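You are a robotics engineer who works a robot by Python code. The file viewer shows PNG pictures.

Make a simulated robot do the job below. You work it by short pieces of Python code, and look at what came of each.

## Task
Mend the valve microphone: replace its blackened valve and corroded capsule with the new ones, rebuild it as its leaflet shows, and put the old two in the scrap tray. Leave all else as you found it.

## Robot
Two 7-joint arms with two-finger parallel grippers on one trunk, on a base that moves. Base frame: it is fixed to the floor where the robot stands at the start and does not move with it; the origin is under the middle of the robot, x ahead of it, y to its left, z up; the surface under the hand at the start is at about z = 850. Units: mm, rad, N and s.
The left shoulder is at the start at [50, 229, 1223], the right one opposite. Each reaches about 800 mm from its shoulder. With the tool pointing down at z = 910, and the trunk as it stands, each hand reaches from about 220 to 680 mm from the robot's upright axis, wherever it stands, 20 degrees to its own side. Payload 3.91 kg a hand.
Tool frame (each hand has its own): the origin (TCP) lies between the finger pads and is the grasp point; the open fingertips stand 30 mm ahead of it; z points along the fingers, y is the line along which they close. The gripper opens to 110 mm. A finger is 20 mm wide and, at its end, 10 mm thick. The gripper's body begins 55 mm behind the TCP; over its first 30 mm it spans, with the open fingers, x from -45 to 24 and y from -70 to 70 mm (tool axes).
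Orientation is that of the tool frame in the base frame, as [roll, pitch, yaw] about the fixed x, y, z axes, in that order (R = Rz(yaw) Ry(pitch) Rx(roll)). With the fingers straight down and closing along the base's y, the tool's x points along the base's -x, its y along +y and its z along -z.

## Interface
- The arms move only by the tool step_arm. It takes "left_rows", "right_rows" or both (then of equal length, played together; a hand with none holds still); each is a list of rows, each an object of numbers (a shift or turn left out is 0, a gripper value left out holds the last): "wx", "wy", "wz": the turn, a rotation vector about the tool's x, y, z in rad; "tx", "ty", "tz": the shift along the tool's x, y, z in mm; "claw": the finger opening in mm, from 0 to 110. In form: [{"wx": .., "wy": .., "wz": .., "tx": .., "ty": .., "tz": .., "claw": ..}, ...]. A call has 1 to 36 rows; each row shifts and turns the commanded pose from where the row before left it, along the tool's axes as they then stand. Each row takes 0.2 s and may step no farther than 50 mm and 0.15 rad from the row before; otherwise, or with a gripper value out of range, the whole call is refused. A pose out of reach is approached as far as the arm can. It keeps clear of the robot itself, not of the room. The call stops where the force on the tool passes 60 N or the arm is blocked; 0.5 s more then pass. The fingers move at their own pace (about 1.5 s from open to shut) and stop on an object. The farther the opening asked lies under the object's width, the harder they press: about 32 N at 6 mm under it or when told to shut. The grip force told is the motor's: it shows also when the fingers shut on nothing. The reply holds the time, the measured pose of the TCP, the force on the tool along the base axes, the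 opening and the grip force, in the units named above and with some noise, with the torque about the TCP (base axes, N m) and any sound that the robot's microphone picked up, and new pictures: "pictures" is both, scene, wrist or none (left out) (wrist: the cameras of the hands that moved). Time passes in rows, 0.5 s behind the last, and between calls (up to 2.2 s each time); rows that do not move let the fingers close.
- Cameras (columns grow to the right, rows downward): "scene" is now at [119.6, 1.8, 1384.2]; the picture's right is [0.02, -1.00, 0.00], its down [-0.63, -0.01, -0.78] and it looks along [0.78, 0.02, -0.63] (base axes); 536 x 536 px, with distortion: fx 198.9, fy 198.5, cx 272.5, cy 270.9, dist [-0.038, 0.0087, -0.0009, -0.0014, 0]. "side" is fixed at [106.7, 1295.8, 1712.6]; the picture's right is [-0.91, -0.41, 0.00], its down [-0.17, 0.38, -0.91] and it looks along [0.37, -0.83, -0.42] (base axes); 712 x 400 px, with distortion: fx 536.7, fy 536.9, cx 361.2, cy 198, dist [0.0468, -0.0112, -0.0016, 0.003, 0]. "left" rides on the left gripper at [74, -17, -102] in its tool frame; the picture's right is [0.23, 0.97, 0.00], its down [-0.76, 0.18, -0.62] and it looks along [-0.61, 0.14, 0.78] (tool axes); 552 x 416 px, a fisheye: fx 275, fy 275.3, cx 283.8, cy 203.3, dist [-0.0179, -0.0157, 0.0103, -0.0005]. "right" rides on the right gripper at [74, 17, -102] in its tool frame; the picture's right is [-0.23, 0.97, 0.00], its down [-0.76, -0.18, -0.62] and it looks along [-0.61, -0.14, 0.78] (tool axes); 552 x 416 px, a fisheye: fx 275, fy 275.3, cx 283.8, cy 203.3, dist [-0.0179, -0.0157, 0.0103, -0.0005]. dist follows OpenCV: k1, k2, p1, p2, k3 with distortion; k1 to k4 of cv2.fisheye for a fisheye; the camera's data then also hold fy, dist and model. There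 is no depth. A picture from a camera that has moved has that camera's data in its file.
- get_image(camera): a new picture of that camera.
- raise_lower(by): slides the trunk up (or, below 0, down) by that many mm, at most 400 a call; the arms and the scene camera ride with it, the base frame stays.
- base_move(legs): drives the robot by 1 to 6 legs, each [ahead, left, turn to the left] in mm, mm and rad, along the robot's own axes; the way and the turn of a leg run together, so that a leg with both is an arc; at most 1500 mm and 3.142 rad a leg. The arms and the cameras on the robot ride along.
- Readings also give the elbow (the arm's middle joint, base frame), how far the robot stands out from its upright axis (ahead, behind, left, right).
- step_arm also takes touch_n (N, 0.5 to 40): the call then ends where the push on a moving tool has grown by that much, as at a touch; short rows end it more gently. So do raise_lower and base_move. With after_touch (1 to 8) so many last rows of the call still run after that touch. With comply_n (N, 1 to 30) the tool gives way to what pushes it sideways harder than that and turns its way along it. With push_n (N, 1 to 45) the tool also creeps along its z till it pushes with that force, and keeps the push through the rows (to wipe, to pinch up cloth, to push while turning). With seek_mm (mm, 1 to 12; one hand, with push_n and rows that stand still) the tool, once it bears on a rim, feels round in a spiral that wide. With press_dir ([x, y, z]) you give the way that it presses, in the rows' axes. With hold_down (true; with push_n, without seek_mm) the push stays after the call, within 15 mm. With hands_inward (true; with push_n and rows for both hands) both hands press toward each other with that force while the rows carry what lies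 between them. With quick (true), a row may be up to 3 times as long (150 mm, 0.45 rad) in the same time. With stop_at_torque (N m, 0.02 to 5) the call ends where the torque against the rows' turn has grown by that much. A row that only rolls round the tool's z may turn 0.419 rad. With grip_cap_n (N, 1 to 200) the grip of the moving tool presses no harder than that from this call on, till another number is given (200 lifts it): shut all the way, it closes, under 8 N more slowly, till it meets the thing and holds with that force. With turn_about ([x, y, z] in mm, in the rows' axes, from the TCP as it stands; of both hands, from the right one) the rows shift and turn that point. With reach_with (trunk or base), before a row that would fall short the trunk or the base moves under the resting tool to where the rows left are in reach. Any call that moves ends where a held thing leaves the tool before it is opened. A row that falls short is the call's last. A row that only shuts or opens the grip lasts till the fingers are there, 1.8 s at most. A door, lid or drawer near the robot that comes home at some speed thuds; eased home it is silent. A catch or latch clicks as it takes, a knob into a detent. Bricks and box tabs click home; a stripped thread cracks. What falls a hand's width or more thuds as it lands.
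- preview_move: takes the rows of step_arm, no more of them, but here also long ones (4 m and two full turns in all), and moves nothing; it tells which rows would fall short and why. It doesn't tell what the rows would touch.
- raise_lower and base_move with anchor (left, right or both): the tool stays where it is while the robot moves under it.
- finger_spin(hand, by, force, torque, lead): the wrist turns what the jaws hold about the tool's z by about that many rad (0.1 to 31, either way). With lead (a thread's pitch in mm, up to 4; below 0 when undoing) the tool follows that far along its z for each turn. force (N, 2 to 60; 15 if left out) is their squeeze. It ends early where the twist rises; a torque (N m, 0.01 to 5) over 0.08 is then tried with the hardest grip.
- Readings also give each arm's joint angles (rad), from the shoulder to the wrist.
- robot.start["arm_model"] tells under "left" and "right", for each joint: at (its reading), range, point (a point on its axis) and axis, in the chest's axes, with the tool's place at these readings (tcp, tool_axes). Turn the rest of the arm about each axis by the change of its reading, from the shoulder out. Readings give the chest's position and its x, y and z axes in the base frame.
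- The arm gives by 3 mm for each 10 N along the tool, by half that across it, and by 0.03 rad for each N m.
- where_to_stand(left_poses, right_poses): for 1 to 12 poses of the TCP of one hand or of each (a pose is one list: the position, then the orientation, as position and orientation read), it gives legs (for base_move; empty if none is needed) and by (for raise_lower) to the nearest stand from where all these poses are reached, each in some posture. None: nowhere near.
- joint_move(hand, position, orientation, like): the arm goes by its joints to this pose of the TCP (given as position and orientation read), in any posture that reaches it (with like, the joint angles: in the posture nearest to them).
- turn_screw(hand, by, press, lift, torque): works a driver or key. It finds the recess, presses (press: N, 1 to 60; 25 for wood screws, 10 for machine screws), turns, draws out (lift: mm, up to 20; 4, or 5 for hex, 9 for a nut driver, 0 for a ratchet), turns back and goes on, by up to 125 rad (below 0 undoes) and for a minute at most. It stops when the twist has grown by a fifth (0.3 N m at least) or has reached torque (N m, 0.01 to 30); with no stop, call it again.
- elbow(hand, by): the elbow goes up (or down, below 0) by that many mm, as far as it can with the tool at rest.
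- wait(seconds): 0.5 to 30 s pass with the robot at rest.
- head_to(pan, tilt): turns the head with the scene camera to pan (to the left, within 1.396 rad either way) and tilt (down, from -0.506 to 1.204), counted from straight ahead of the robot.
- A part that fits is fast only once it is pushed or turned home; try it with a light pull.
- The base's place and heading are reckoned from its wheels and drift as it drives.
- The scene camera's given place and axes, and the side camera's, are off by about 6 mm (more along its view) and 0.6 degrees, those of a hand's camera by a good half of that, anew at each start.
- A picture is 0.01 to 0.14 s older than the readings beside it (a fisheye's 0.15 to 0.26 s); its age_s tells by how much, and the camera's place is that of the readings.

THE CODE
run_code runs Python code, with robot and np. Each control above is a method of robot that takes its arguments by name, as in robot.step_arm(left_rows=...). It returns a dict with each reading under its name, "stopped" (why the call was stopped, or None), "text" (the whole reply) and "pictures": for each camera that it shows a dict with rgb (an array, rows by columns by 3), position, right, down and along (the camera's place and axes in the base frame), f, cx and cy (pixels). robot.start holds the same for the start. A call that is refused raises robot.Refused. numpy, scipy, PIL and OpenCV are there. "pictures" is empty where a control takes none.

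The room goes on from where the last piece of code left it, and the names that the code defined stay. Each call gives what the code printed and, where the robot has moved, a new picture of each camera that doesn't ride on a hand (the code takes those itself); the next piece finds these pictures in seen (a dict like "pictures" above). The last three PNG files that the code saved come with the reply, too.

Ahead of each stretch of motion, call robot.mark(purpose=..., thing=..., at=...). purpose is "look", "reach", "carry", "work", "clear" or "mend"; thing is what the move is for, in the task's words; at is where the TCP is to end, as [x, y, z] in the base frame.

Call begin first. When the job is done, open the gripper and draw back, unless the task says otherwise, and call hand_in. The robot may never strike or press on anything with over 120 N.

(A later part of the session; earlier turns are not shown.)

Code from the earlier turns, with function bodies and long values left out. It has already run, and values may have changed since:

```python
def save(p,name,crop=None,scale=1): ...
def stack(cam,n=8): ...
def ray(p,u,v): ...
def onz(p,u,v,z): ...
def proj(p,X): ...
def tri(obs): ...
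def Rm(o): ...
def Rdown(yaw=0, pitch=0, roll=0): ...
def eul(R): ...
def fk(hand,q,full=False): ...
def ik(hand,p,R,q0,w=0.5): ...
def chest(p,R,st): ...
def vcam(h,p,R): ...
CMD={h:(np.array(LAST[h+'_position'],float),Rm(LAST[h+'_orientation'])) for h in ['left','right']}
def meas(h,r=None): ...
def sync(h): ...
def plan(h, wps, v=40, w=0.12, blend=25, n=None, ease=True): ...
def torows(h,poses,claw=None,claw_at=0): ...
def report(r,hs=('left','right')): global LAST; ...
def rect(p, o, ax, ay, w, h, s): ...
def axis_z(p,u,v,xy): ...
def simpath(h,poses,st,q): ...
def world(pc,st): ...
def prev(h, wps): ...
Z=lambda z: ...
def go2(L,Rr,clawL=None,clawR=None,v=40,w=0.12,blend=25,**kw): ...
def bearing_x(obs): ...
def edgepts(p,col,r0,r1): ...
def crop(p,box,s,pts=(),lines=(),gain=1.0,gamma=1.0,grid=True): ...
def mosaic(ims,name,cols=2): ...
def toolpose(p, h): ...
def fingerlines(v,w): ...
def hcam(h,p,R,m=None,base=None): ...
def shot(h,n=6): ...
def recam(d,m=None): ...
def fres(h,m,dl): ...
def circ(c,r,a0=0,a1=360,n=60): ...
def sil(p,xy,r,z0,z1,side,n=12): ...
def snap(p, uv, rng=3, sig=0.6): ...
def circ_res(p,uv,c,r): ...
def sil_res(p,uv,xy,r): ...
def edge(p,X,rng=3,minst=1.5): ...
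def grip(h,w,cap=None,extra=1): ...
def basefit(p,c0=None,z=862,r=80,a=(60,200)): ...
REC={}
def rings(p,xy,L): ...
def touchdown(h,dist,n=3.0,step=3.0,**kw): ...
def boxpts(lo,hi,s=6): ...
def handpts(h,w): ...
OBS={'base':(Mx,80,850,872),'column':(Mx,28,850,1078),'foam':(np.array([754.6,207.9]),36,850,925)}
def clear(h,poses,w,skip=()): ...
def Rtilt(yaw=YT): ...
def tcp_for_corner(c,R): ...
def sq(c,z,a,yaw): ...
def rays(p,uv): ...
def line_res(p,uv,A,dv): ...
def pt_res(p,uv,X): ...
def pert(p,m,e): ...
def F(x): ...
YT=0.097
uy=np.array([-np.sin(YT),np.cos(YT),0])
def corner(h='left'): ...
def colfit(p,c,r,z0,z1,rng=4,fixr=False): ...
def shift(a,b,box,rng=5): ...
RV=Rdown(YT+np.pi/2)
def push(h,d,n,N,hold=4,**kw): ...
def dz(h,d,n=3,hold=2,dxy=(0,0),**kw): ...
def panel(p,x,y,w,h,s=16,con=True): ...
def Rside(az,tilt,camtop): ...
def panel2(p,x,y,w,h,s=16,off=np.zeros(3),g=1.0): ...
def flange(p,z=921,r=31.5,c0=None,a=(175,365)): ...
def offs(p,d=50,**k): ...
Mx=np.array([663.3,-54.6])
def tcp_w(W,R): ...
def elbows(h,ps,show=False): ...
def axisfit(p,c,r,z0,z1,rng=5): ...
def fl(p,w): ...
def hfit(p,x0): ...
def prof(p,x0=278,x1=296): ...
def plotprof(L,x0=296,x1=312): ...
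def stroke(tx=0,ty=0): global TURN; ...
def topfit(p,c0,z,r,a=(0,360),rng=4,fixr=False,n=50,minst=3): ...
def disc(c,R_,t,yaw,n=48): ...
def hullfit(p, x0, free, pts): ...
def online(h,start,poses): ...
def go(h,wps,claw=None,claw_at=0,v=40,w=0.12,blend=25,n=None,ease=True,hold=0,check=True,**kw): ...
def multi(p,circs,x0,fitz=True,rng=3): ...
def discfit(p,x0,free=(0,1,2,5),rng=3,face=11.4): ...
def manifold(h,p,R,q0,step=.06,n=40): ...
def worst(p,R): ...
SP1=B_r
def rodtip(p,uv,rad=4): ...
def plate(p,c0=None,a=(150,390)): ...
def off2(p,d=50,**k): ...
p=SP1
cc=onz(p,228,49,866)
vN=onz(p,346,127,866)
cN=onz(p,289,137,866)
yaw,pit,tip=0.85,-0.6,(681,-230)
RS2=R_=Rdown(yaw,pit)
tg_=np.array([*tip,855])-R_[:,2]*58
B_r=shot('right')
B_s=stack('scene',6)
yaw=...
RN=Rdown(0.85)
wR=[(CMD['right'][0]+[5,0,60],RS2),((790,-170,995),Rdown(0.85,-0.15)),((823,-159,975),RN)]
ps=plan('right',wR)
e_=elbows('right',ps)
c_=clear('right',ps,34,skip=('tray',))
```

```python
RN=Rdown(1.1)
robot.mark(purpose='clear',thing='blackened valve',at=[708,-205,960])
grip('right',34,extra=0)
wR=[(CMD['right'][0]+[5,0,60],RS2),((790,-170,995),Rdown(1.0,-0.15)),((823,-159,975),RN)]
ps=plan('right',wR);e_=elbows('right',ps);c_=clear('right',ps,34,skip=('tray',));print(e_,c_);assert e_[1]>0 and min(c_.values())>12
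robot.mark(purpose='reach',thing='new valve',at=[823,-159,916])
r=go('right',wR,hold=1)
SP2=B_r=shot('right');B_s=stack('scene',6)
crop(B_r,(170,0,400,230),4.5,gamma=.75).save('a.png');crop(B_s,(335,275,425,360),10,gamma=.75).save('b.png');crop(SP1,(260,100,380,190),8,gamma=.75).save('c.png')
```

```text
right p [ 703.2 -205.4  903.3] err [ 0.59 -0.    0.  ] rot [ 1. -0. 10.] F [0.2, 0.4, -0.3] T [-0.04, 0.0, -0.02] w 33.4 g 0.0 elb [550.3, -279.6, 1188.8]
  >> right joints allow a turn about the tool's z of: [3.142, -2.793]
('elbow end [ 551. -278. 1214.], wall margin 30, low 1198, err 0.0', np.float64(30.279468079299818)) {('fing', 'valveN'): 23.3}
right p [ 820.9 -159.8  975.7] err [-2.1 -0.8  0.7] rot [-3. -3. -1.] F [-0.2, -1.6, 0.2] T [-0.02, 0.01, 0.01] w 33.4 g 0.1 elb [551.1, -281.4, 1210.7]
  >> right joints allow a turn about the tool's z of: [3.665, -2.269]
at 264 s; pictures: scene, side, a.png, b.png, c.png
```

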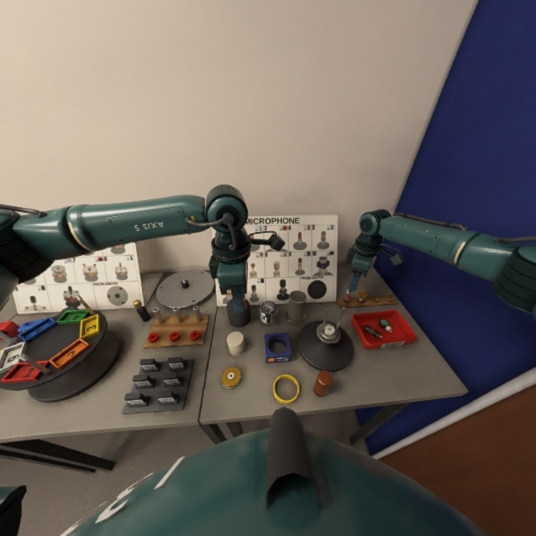

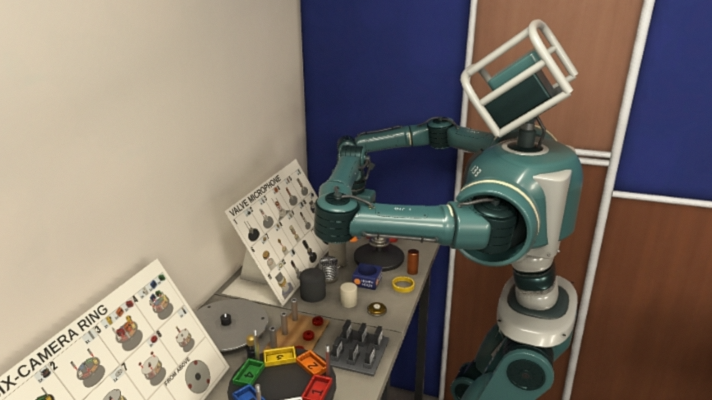

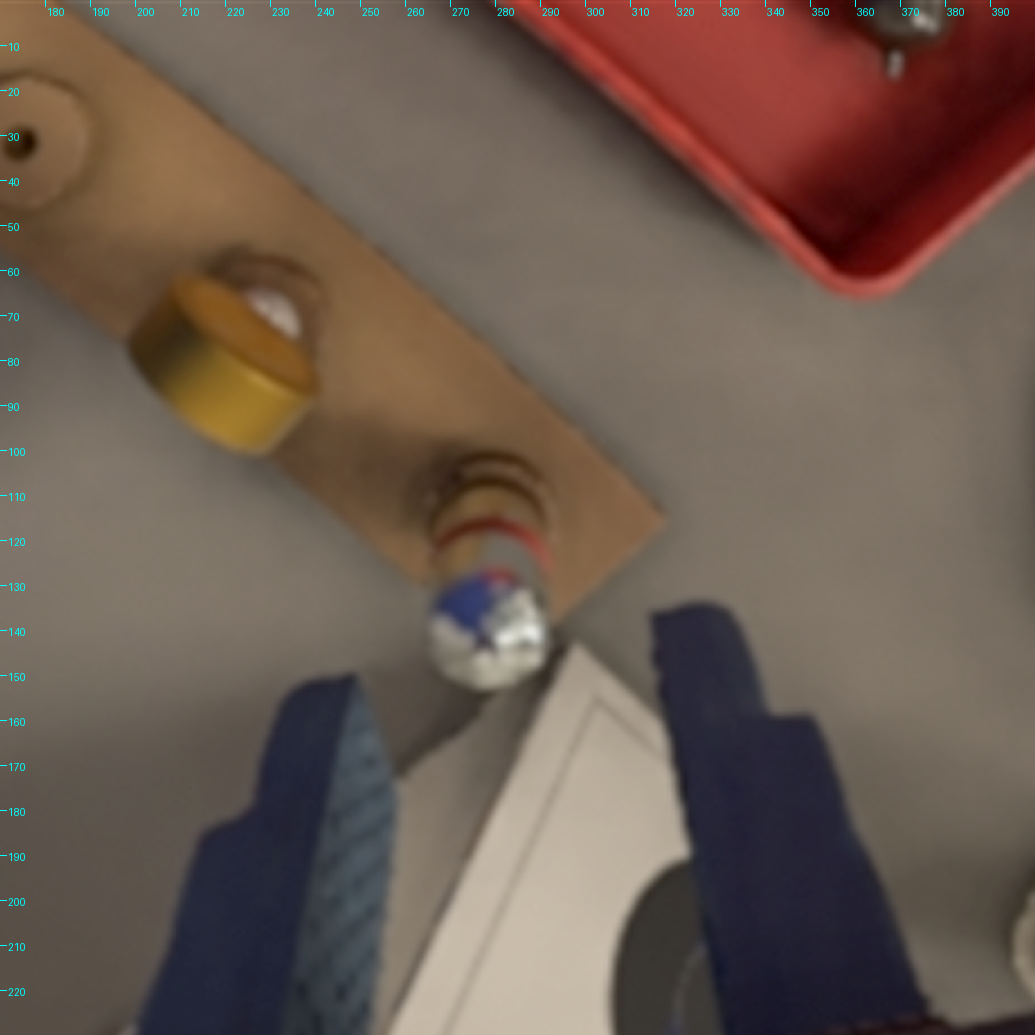

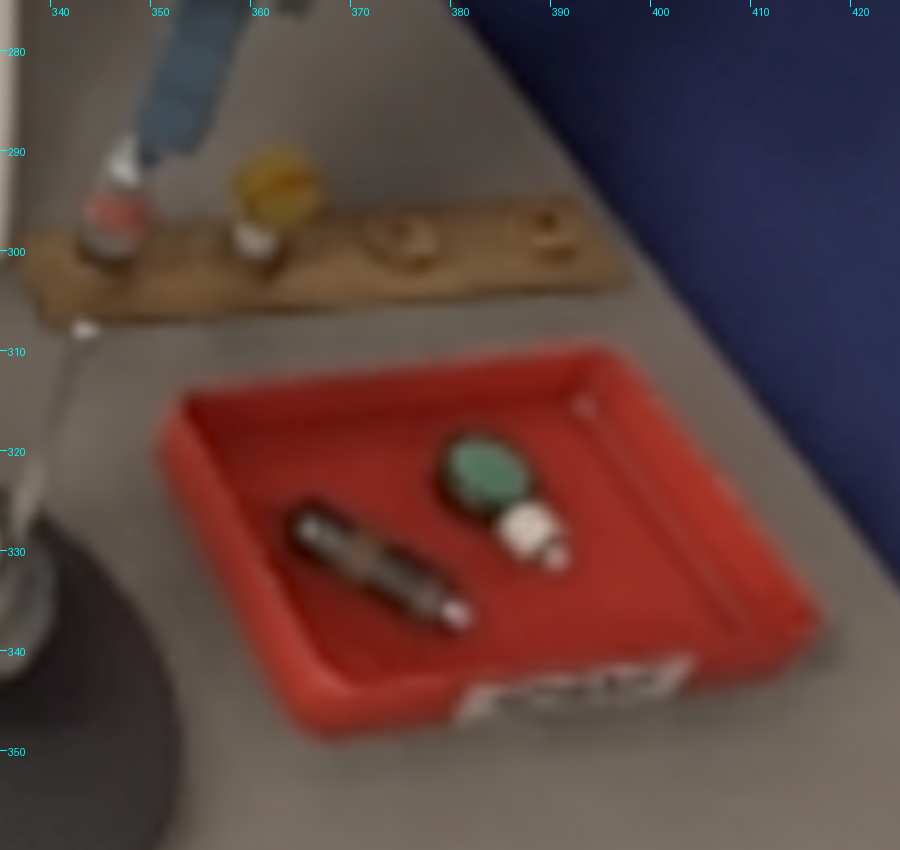

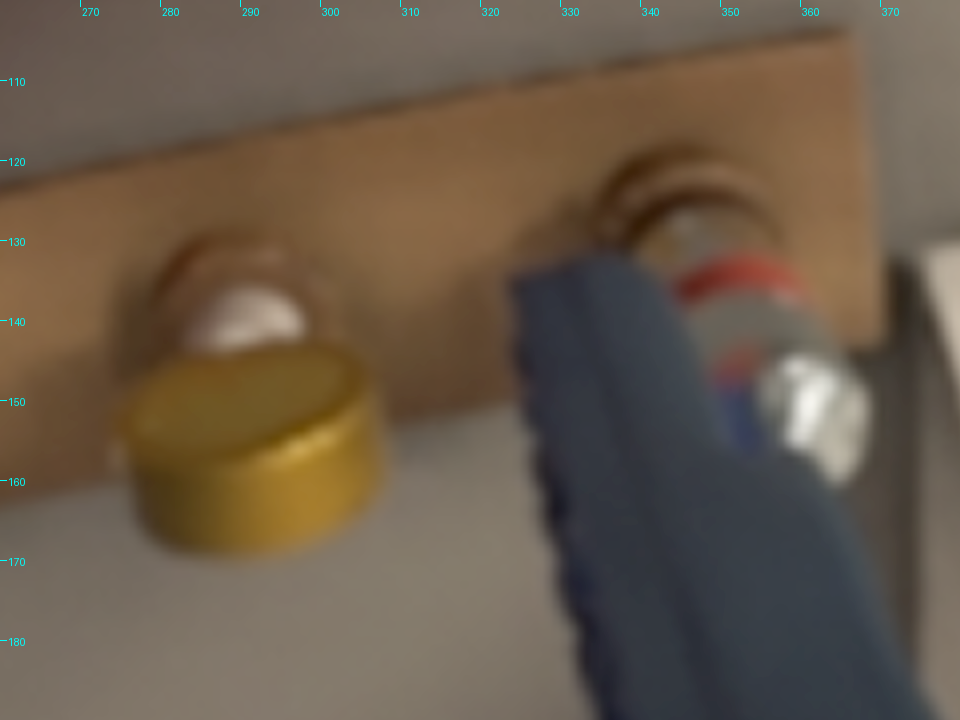

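```python
Xd,e=tri([(SP2,278.7,139.5),(SP1,358.3,151)]);print('dome',Xd,e)
Xb,e=tri([(SP2,278.3,118.5),(SP1,348.5,134)]);print('base',Xb,e)
Xc,e=tri([(SP2,219.5,81),(SP1,291.5,156)]);print('caps',Xc,e)
for p_ in (SP1,SP2):
    x,sd,e=discfit(p_,[*Xc,14.4,11.9,YT],free=(0,1,5),rng=3);print(x,x[5],sd)
print('boardcorner',tri([(SP2,317.5,116),(SP1,366.5,104)]))
# the old valve as seen from above at the mic, for comparison
p0=REC['valve0']['above'];c0,_=plate(p0)
o,d=ray(p0,281.3,122.5);t=((c0-o[:2])@d[:2])/(d[:2]@d[:2]);print('old dome centre',o+t*d,c0)
ims=[]
for p_,bx in ((SP2,(245,90,315,165)),(SP1,(315,105,385,180))):
    ims.append(crop(p_,bx,10,gamma=.75,lines=[proj(p_,circ((*Xd[:2],z),9.5)) for z in (Xd[2],Xd[2]-40)]))
mosaic(ims,'a.png');print(SP2['tcp'])
```

```text
dome [ 831.27 -155.04  900.27] [0.0, 0.0]
base [ 830.68 -157.15  865.06] [0.6, 0.6]
caps [ 835.44 -213.78  890.54] [0.0, 0.0]
[ 834.93 -213.7   890.54   14.4    11.9     0.1 ] 0.09931829709329294 0.37
[ 834.98 -213.92  890.54   14.4    11.9     0.09] 0.08866952922136491 0.41
boardcorner (array([ 806.2 , -133.92,  849.81]), [0.3, 0.3])
old dome centre [662.68 -56.5  972.98] [662.54 -56.48]
[ 820.9 -159.8  975.7]
at 264 s; pictures: a.png
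```

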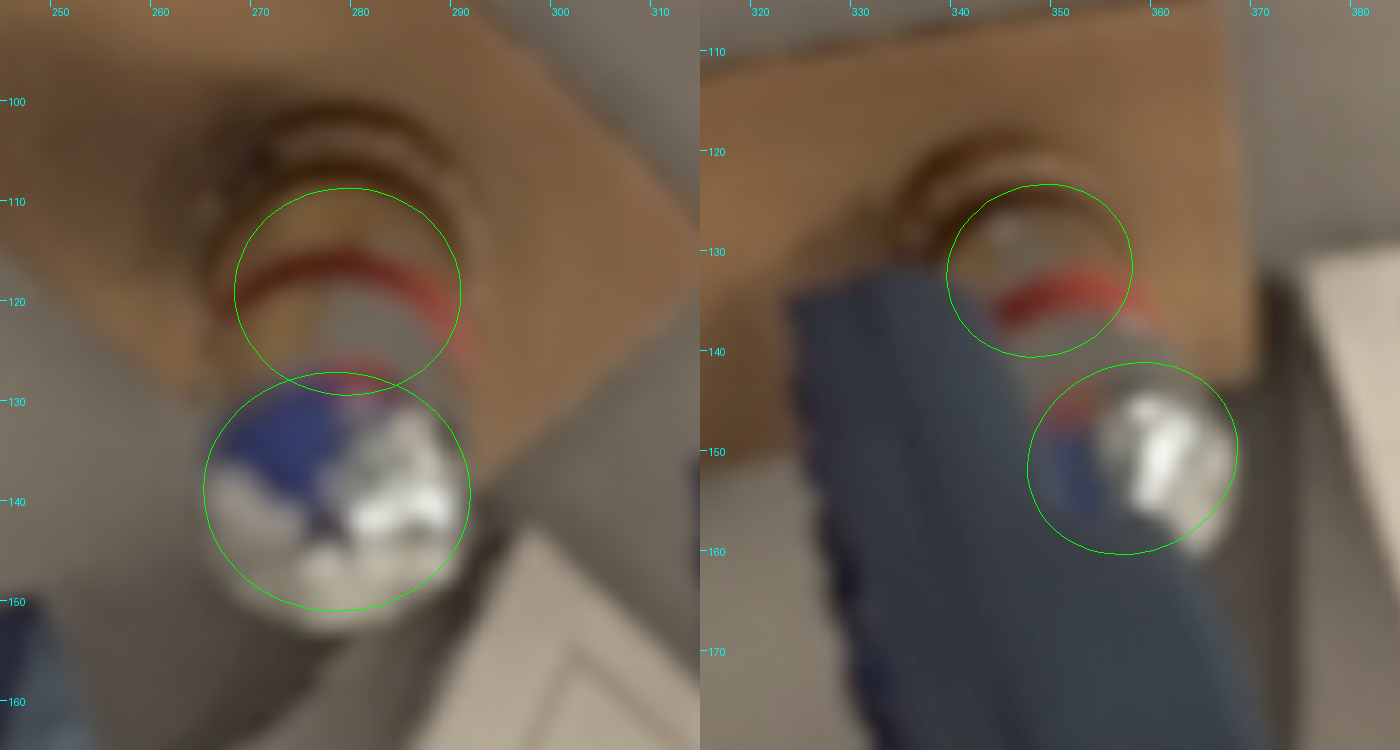

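```python
OBS['valveN']=(np.array([831,-155.8]),11,850,914);OBS['capsN']=(np.array([835.2,-213.8]),16,850,908)
tgt=np.array([832,-155.4,911])
c_=clear('right',[(tgt,RN)],34,skip=('valveN',));print(c_);assert min(c_.values())>10
r=go('right',[(tgt+Z(45),RN),(tgt,RN)],v=16,blend=8,hold=1)
SP3=p=shot('right')
B_s=stack('scene',6)
mosaic([crop(p,(220,75,350,225),6,gamma=.75,lines=[proj(p,circ(p['tcp']+p['R']@[0,0,z],9.5)) for z in (9,47)]),crop(REC['valve0']['open'],(220,75,350,225),6,gamma=.75,lines=[proj(p,circ(p['tcp']+p['R']@[0,0,z],9.5)) for z in (9,47)])],'a.png')
```

```text
{('body', 'leaflet'): 17.2, ('fing', 'capsN'): 24.6}
right p [ 832.9 -156.1  912.1] err [ 0.9 -0.7  1.1] rot [-3. -3. -1.] F [0.1, 0.3, -0.2] T [-0.01, 0.0, -0.01] w 33.4 g 0.1 elb [558.4, -254.2, 1177.3]
  >> right joints allow a turn about the tool's z of: [3.665, -2.269]
at 266 s; pictures: scene, side, a.png
```

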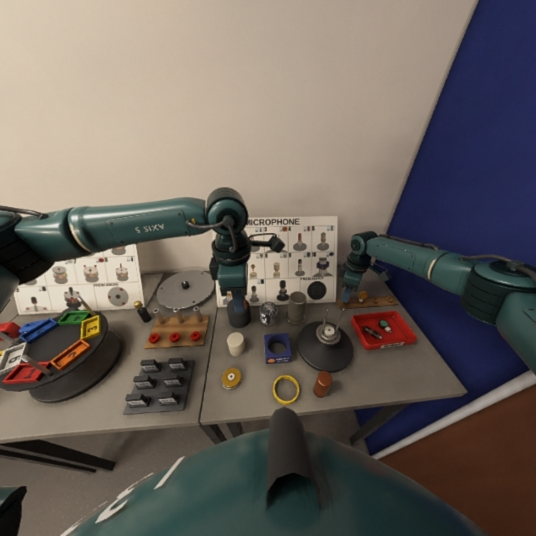

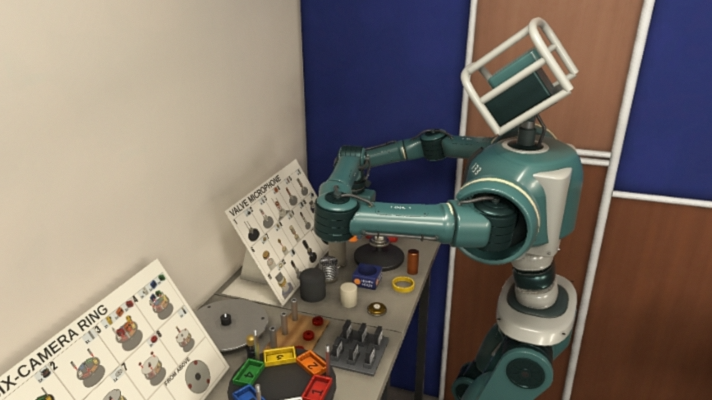

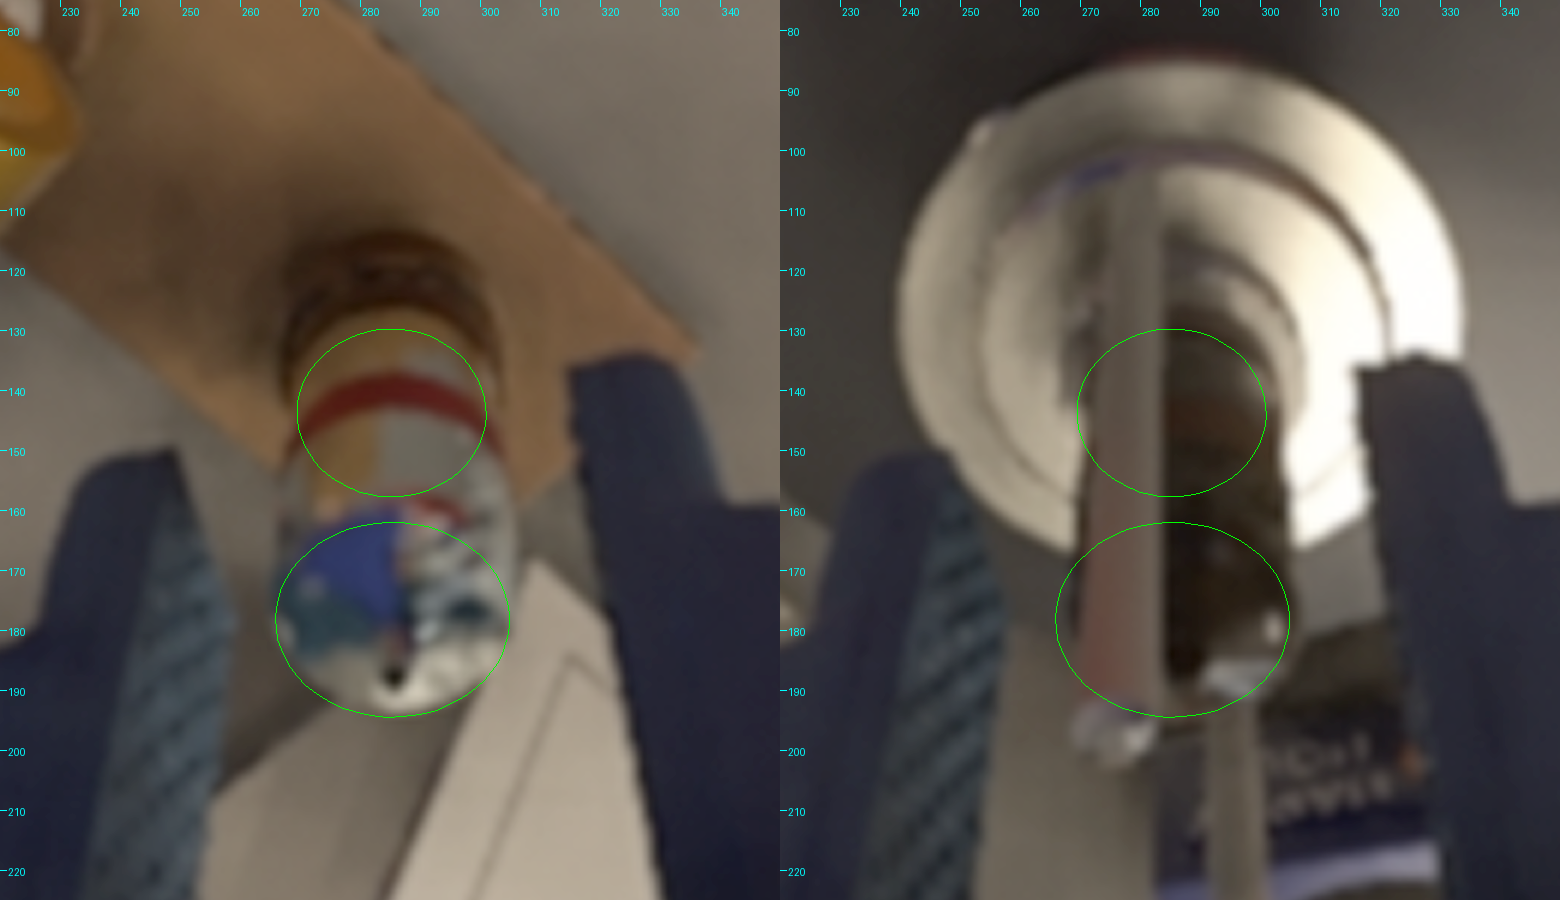

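```python
Xd,e=tri([(SP2,278.7,139.5),(SP1,358.3,151),(SP3,285.3,176.5)]);print('dome',Xd,e,SP3['R'].T@(Xd-SP3['tcp']))
grip('right',0,cap=18)
p=shot('right');REC['valve']=dict(board=meas('right'),img=p)
robot.mark(purpose='carry',thing='new valve',at=[664,-55.8,1000])
c=CMD['right'][0].copy()
r=go('right',[(c+Z(20),RN)],n=8,ease=False,touch_n=10)
p=shot('right');B_s=stack('scene',6)
mosaic([crop(REC['valve']['img'],(220,75,350,225),6,gamma=.75),crop(p,(220,75,350,225),6,gamma=.75)],'a.png');crop(B_s,(330,265,400,325),12,gamma=.75).save('b.png')
```

```text
dome [ 833.07 -154.37  897.65] [0.9, 0.3, 1.2] [-1.63  0.69 14.45]
right p [ 832.2 -154.8  911.8] err [0.2 0.6 0.8] rot [ 2. -2.  7.] F [-0.5, 2.3, -0.5] T [0.12, 0.01, 0.01] w 18.4 g 18.7 elb [558.4, -256.2, 1182.6]
  >> right joints allow a turn about the tool's z of: [3.665, -2.269]
right p [ 833.1 -154.4  932.3] err [1.1 1.  1.3] rot [-0. -3.  7.] F [-0.2, -0.1, -0.7] T [-0.02, 0.0, 0.0] w 18.4 g 18.6 elb [557.3, -260.7, 1187.3]
  >> right joints allow a turn about the tool's z of: [3.665, -2.269]
at 269 s; pictures: scene, side, a.png, b.png
```

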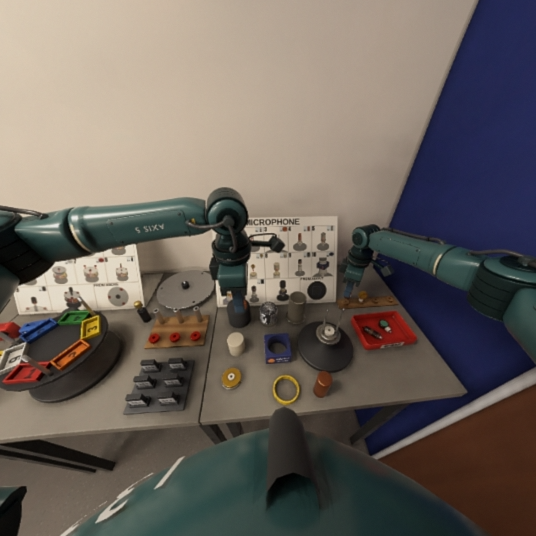

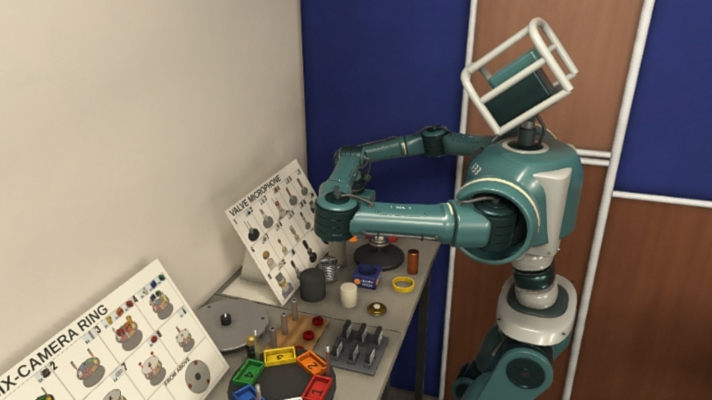

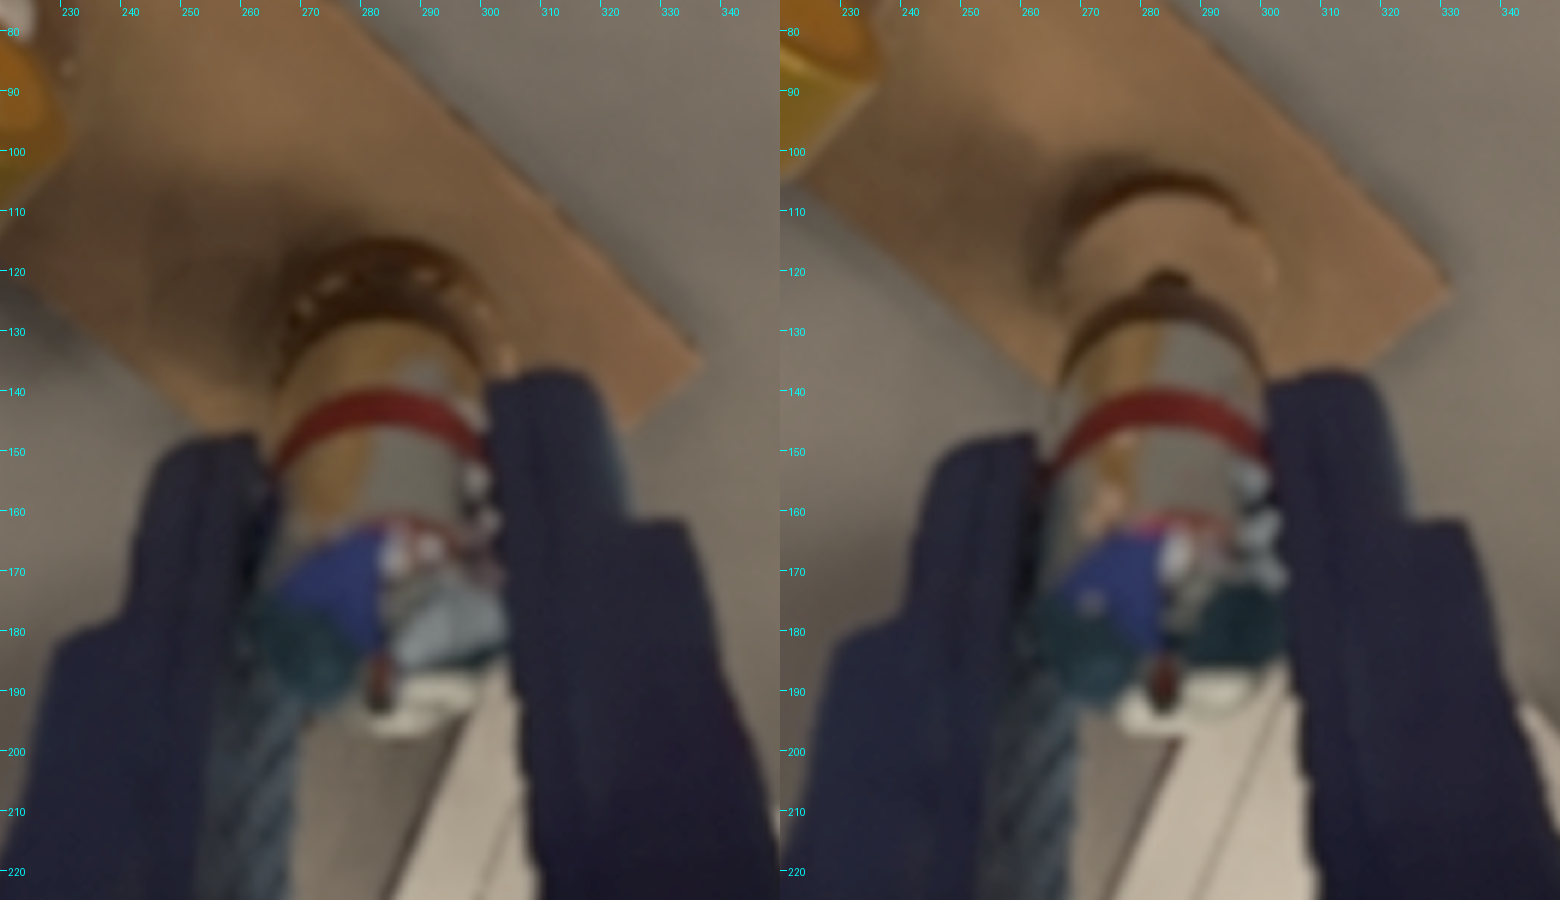

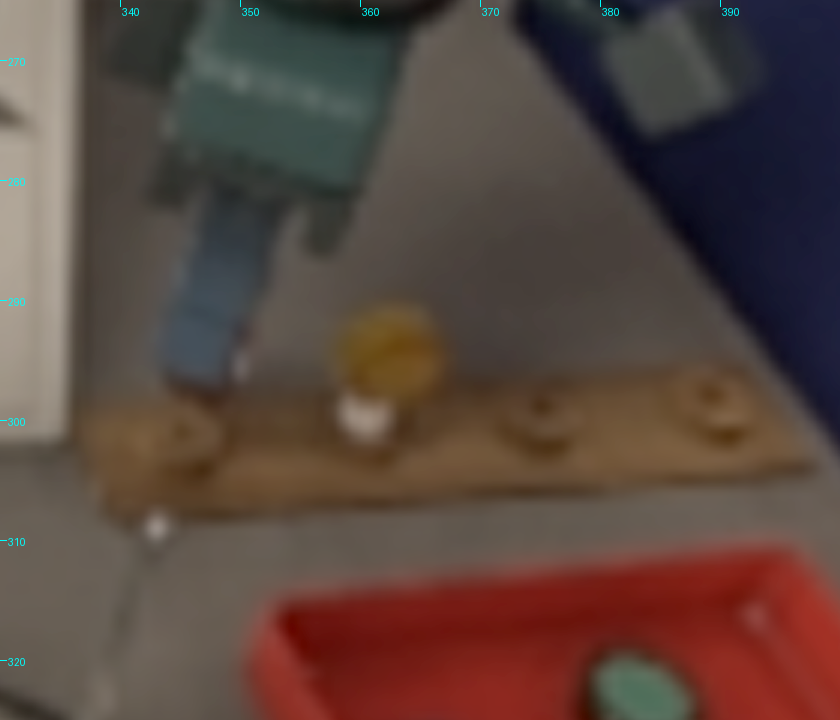

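```python
REC['valve']['up']=p
wR=[((825,-152,1000),RN),((760,-112,1092),Rdown(1.4)),((664.2,-55.6,1100),RV),((664.2,-55.6,1075),RV),((664.2,-55.6,1004),RV)]
ps=plan('right',wR,v=[35,40,40,20,18],blend=20);e_=elbows('right',ps);print(e_,len(ps));assert e_[1]>-2
print([ (q.round(),) for q,_ in ps[6:14]])
r=go('right',wR,v=[35,40,40,20,18],blend=20,hold=1)
p=shot('right');REC['valve']['hover']=p;B_s=stack('scene',6);print('offs',off2(p),'old up',off2(REC['valve0']['up']),'old seated',off2(REC['valve0']['img']))
mosaic([crop(p,(235,75,335,205),7,gamma=.75),crop(REC['valve0']['up'],(235,75,335,205),7,gamma=.75)],'a.png')
crop(B_s,(305,290,355,350),13).save('b.png')
```

```text
('elbow end [ 526. -320. 1231.], wall margin 2, low 1192, err 0.0', np.float64(1.9919580895096942)) 15
[(array([ 725.,  -92., 1095.]),), (array([ 691.,  -71., 1098.]),), (array([ 667.,  -57., 1095.]),), (array([ 664.,  -56., 1078.]),), (array([ 664.,  -56., 1059.]),), (array([ 664.,  -56., 1040.]),), (array([ 664.,  -56., 1022.]),), (array([ 664.,  -56., 1009.]),)]
right p [ 662.8  -55.9 1004.6] err [-1.4 -0.3  0.6] rot [8. 0. 5.] F [0.7, 0.5, 0.3] T [0.02, -0.02, 0.0] w 18.5 g 19.1 elb [527.1, -322.3, 1236.1]
  >> right joints allow a turn about the tool's z of: [3.491, -2.443]
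offs (array([-0.6 , -0.52]), 0.33) old up (array([ 0.2 , -1.29]), 0.44) old seated (array([-0.21, -0.28]), 0.38)
at 273 s; pictures: scene, side, a.png, b.png
```

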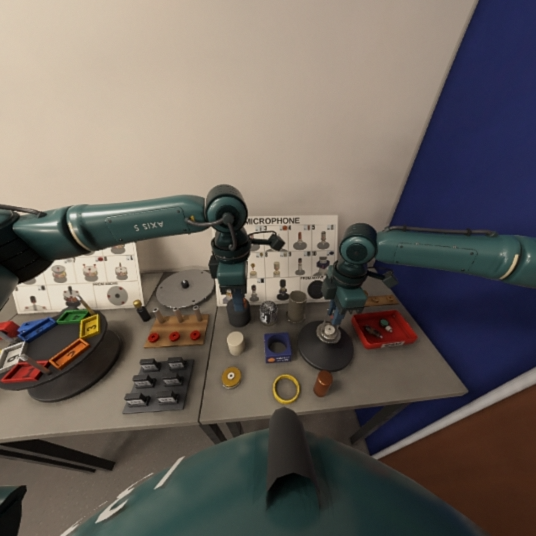

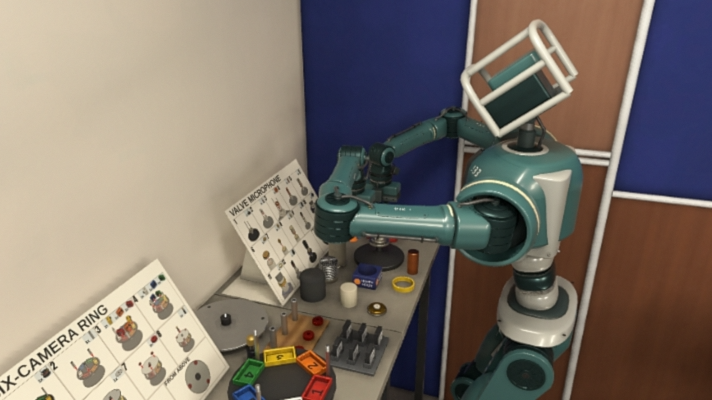

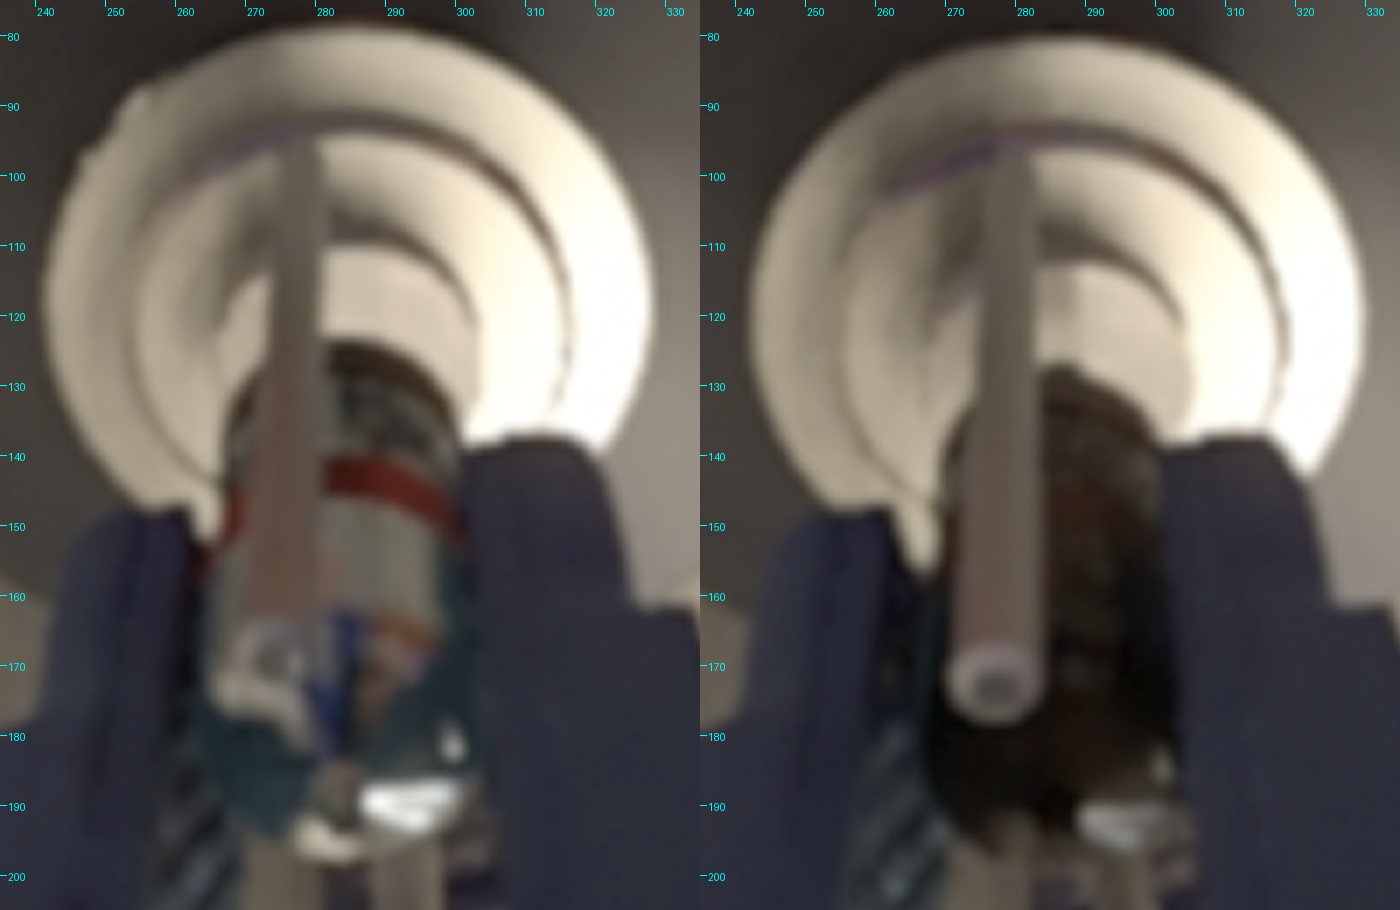

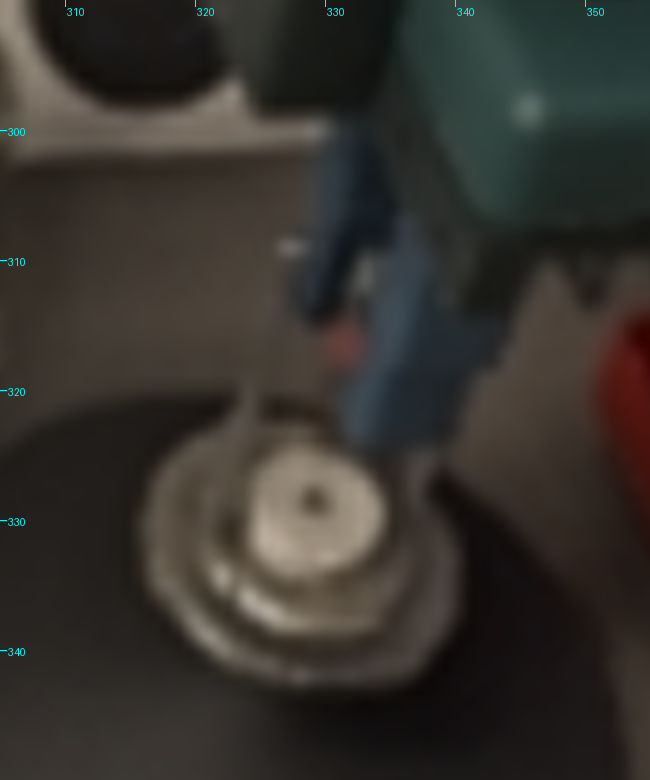

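```python
def tcirc(p,x,y,z,r_,a0=0,a1=360):
    t=np.radians(np.linspace(a0,a1,60));return p['tcp']+(np.stack([x+r_*np.cos(t),y+r_*np.sin(t),z+0*t],1))@p['R'].T
ims=[]
for q in (REC['valve0']['held'],REC['valve0']['up'],REC['valve']['up'],REC['valve']['hover']):
    ims.append(crop(q,(255,110,315,205),6.5,gamma=.55,lines=[proj(q,tcirc(q,0,0,z,10.5)) for z in (10,50)]))
mosaic(ims,'a.png',cols=4)
q=REC['valve']['up']
zb=q['tcp'][2]-20.5-50
for dz_ in (-4,0,4):
    x,sd,e=topfit(q,q['tcp'][:2],zb+dz_,13,a=(150,330),rng=3,minst=1);print(dz_,x,sd,q['R'].T@(np.r_[x[:2],zb+dz_]-q['tcp']),'hole',q['R'].T@(onz(q,284.3,122.8,zb+dz_)-q['tcp']))
print(tri([(SP2,174.5,31.7),(SP1,235,153)]))
print(tri([(q,284.3,122.8),(SP1,347.5,132)]))
for z in (858,862,866):
    print(z,topfit(SP2,onz(SP2,174.5,31.7,z),z,13,rng=3,minst=1)[:2])
qq=REC['capsule0']['held'];x,sd,e=discfit(qq,[*(qq['tcp']+qq['R']@[0,0,14]),14.4,11.9,0.2],free=(0,1)) if 0 else (0,0,0)
qq=REC['capsule0']['up16'];x,sd,e=discfit(qq,[*(qq['tcp']+qq['R']@[0,0,14]),14.4,11.9,YT],free=(0,1,5));print('old caps in hand',qq['R'].T@(x[:3]-qq['tcp']),x[5],sd)
```

```text
-4 [ 832.36 -155.86   12.52] 0.35 [ 1.71  0.2  74.5 ] hole [ 3.01  0.06 74.5 ]
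0 [ 831.32 -157.12   12.25] 0.34 [ 3.3   0.55 70.5 ] hole [ 4.58  0.42 70.49]
4 [ 830.27 -158.38   11.97] 0.33 [ 4.89  0.92 66.49] hole [ 6.15  0.79 66.49]
(array([ 843.1 , -272.62,  855.69]), [0.3, 0.3])
(array([ 832.54, -156.2 ,  856.28]), [0.4, 0.4])
858 (array([ 842.28, -271.32,   12.36]), 0.23)
862 (array([ 841.03, -270.33,   12.14]), 0.21)
866 (array([ 839.78, -269.34,   11.91]), 0.22)
old caps in hand [-2.25 -0.22 14.  ] 0.09674471590491748 0.63
at 273 s; pictures: a.png
```

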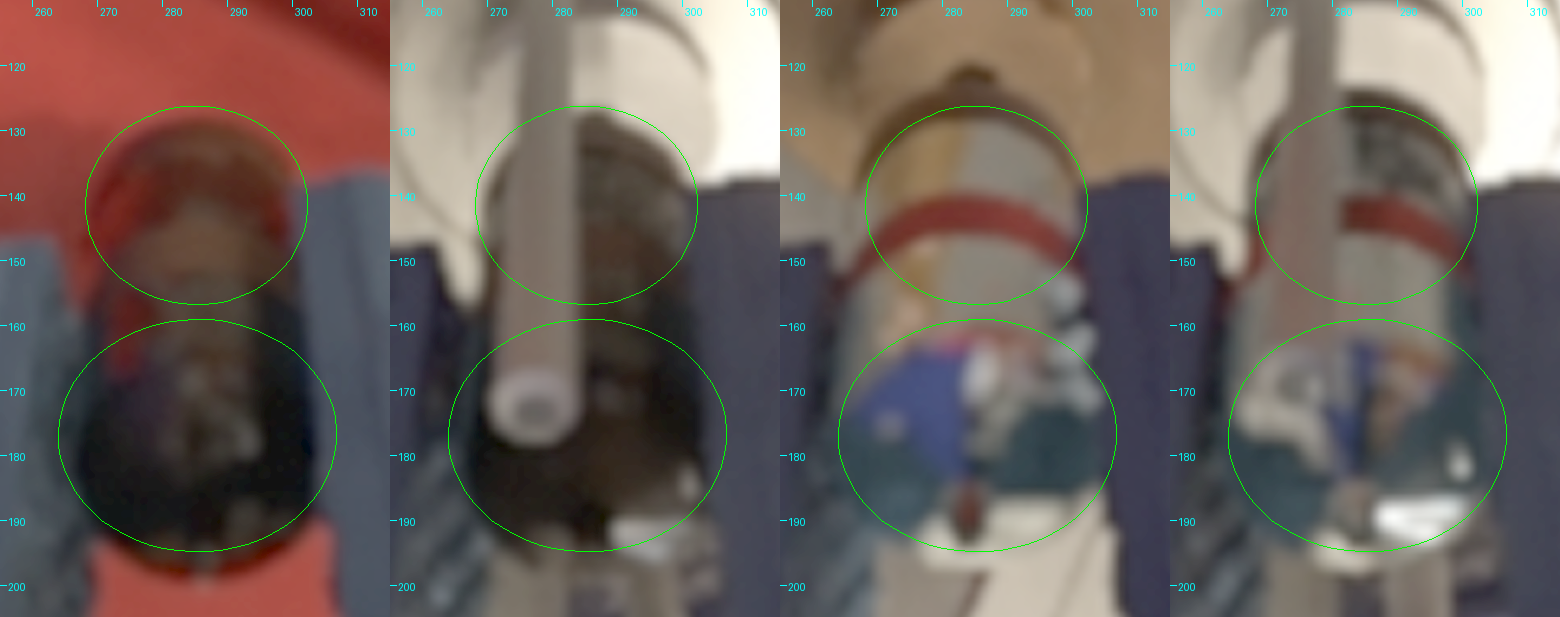

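```python
robot.mark(purpose='work',thing='new valve',at=[664,-55.4,984])
r=go('right',[((664.2,-55.3,1001),RV),((664.2,-55.3,977),RV)],n=14,ease=False,touch_n=3,blend=.1)
p=shot('right');print('offs',off2(p));B_s=stack('scene',6)
mosaic([crop(p,(235,75,335,205),7,gamma=.75),crop(REC['valve0']['img'],(235,75,335,205),7,gamma=.75)],'a.png')
crop(B_s,(305,290,355,350),13).save('b.png')
```

```text
STOPPED: stopped in row 13 (right hand): the force on the tool changed by as much as was asked; the commanded pose now lies on the row's line, as far along as the tool got
right p [665.9 -55.  983.6] err [1.7 0.3 0. ] rot [8. 0. 5.] F [-0.4, 0.1, 0.7] T [-0.02, 0.01, -0.03] w 18.5 g 19.4 elb [528.6, -319.2, 1225.7]
  >> right joints allow a turn about the tool's z of: [3.491, -2.443] | stopped in row 13 (right hand): the force on the tool changed by as much as was asked; the commanded pose now lies on the row's line, as far along as the tool got
offs (array([1.26, 0.4 ]), 0.38)
at 276 s; pictures: scene, side, a.png, b.png
```

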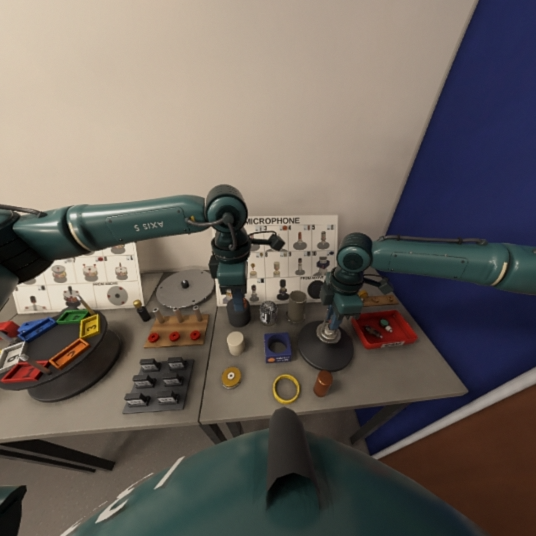

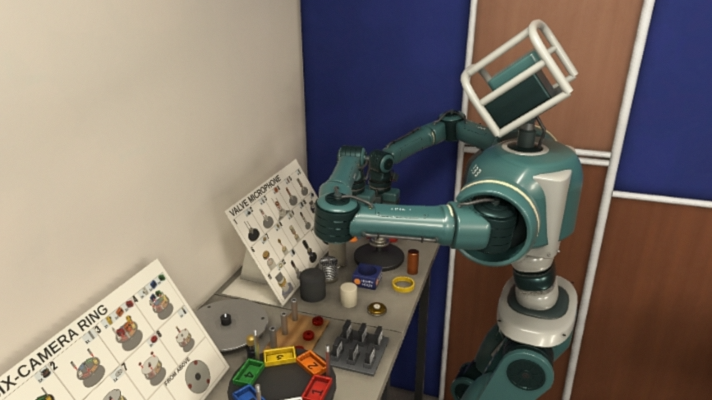

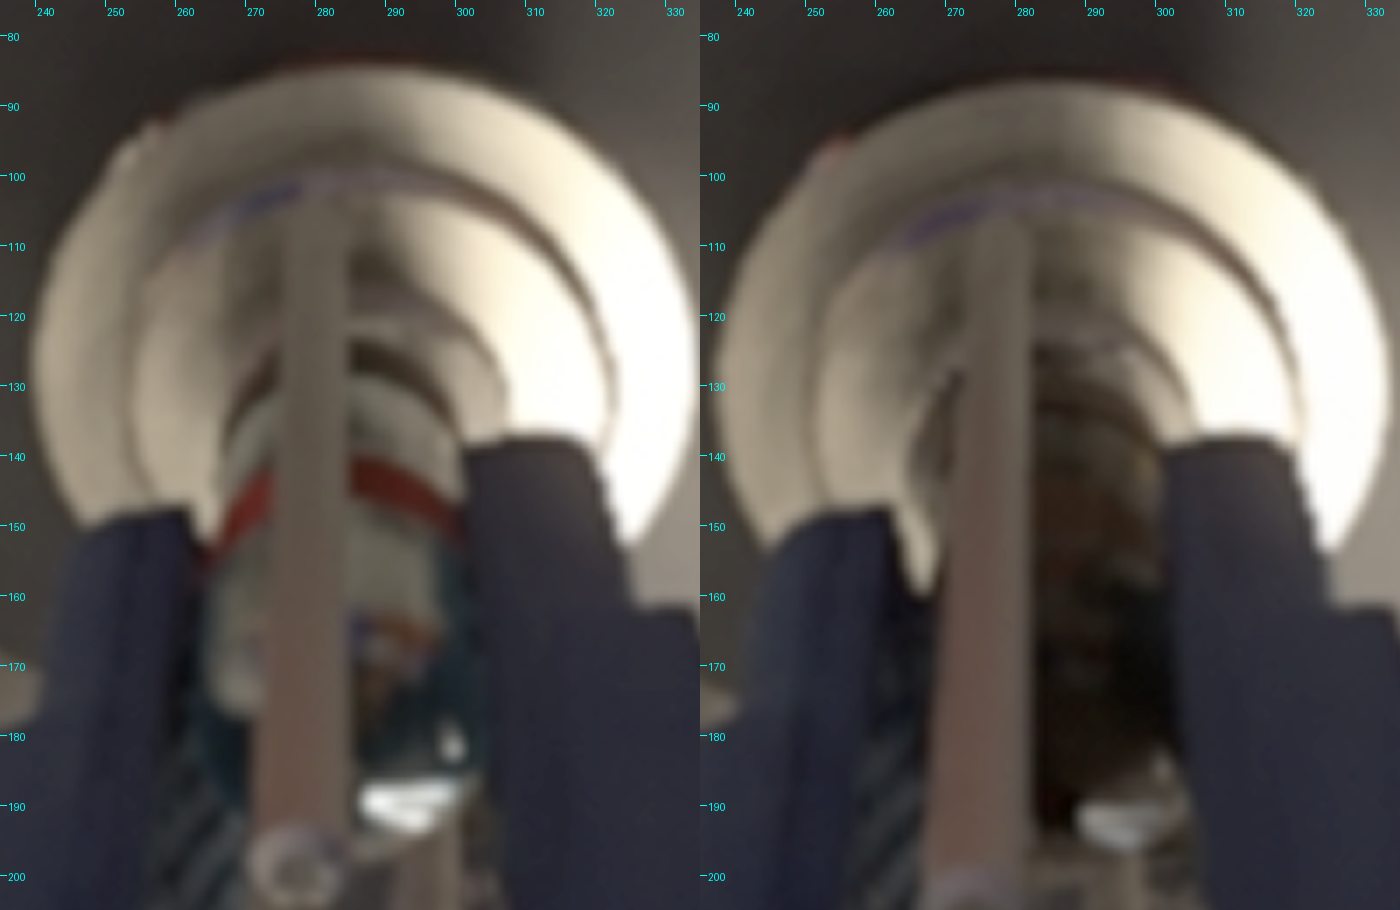

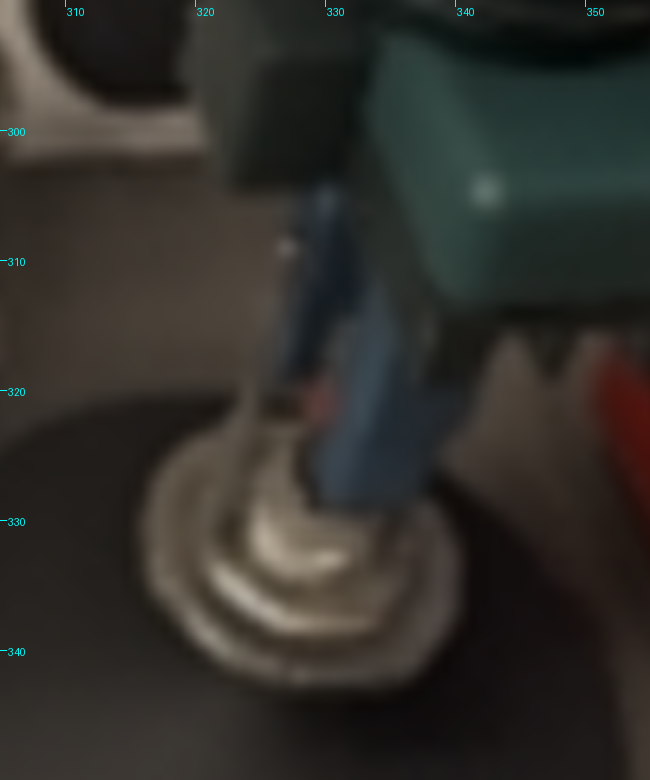

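```python
VT=p;S_=stack('scene',24)
# local shift of the scene picture from the plate and rod tip
c,_=plate(p);tip=proj(S_,np.r_[c,1014]+20*uy)[0];print(tip,proj(S_,[*c,916]))
dd=np.array([327.0,309.0])-tip;print(dd)
def fingers(p,w):
    L=[]
    for sg in (1,-1):
        for y in (w/2,w/2+10):
            L.append(p['tcp']+np.array([[-10,sg*y,0],[-10,sg*y,30],[10,sg*y,30],[10,sg*y,0]])@p['R'].T)
    return L
ims=[crop(S_,(314,300,344,345),18,gamma=.6)]
for x,zb in ((0,50),(5.6,44)):
    L=[proj(S_,tcirc(p,x,0,z,9.3))+dd for z in (zb,zb-20,zb-41)]+[proj(S_,circ((*c,z),r_))+dd for z,r_ in((916,31.45),(931,12.8))]+[proj(S_,f)+dd for f in fingers(p,18.5)]
    ims.append(crop(S_,(314,300,344,345),18,gamma=.6,lines=L))
mosaic(ims,'a.png',cols=3)
ims=[]
for x,zb in ((0,50),(3,47),(5.6,44)):
    ims.append(crop(REC['valve']['up'],(255,110,315,205),8,gamma=.55,lines=[proj(p,tcirc(p,x,0,z,9.3)) for z in (zb,zb-41)]))
ims.append(crop(REC['valve0']['held'],(255,110,315,205),8,gamma=.55,lines=[proj(p,tcirc(p,0,0,z,9.3)) for z in (50.7,9.7)]))
mosaic(ims,'b.png',cols=4)
```

```text
[327.29 307.26] [[328.09 330.44]]
[-0.29  1.74]
at 276 s; pictures: a.png, b.png
```

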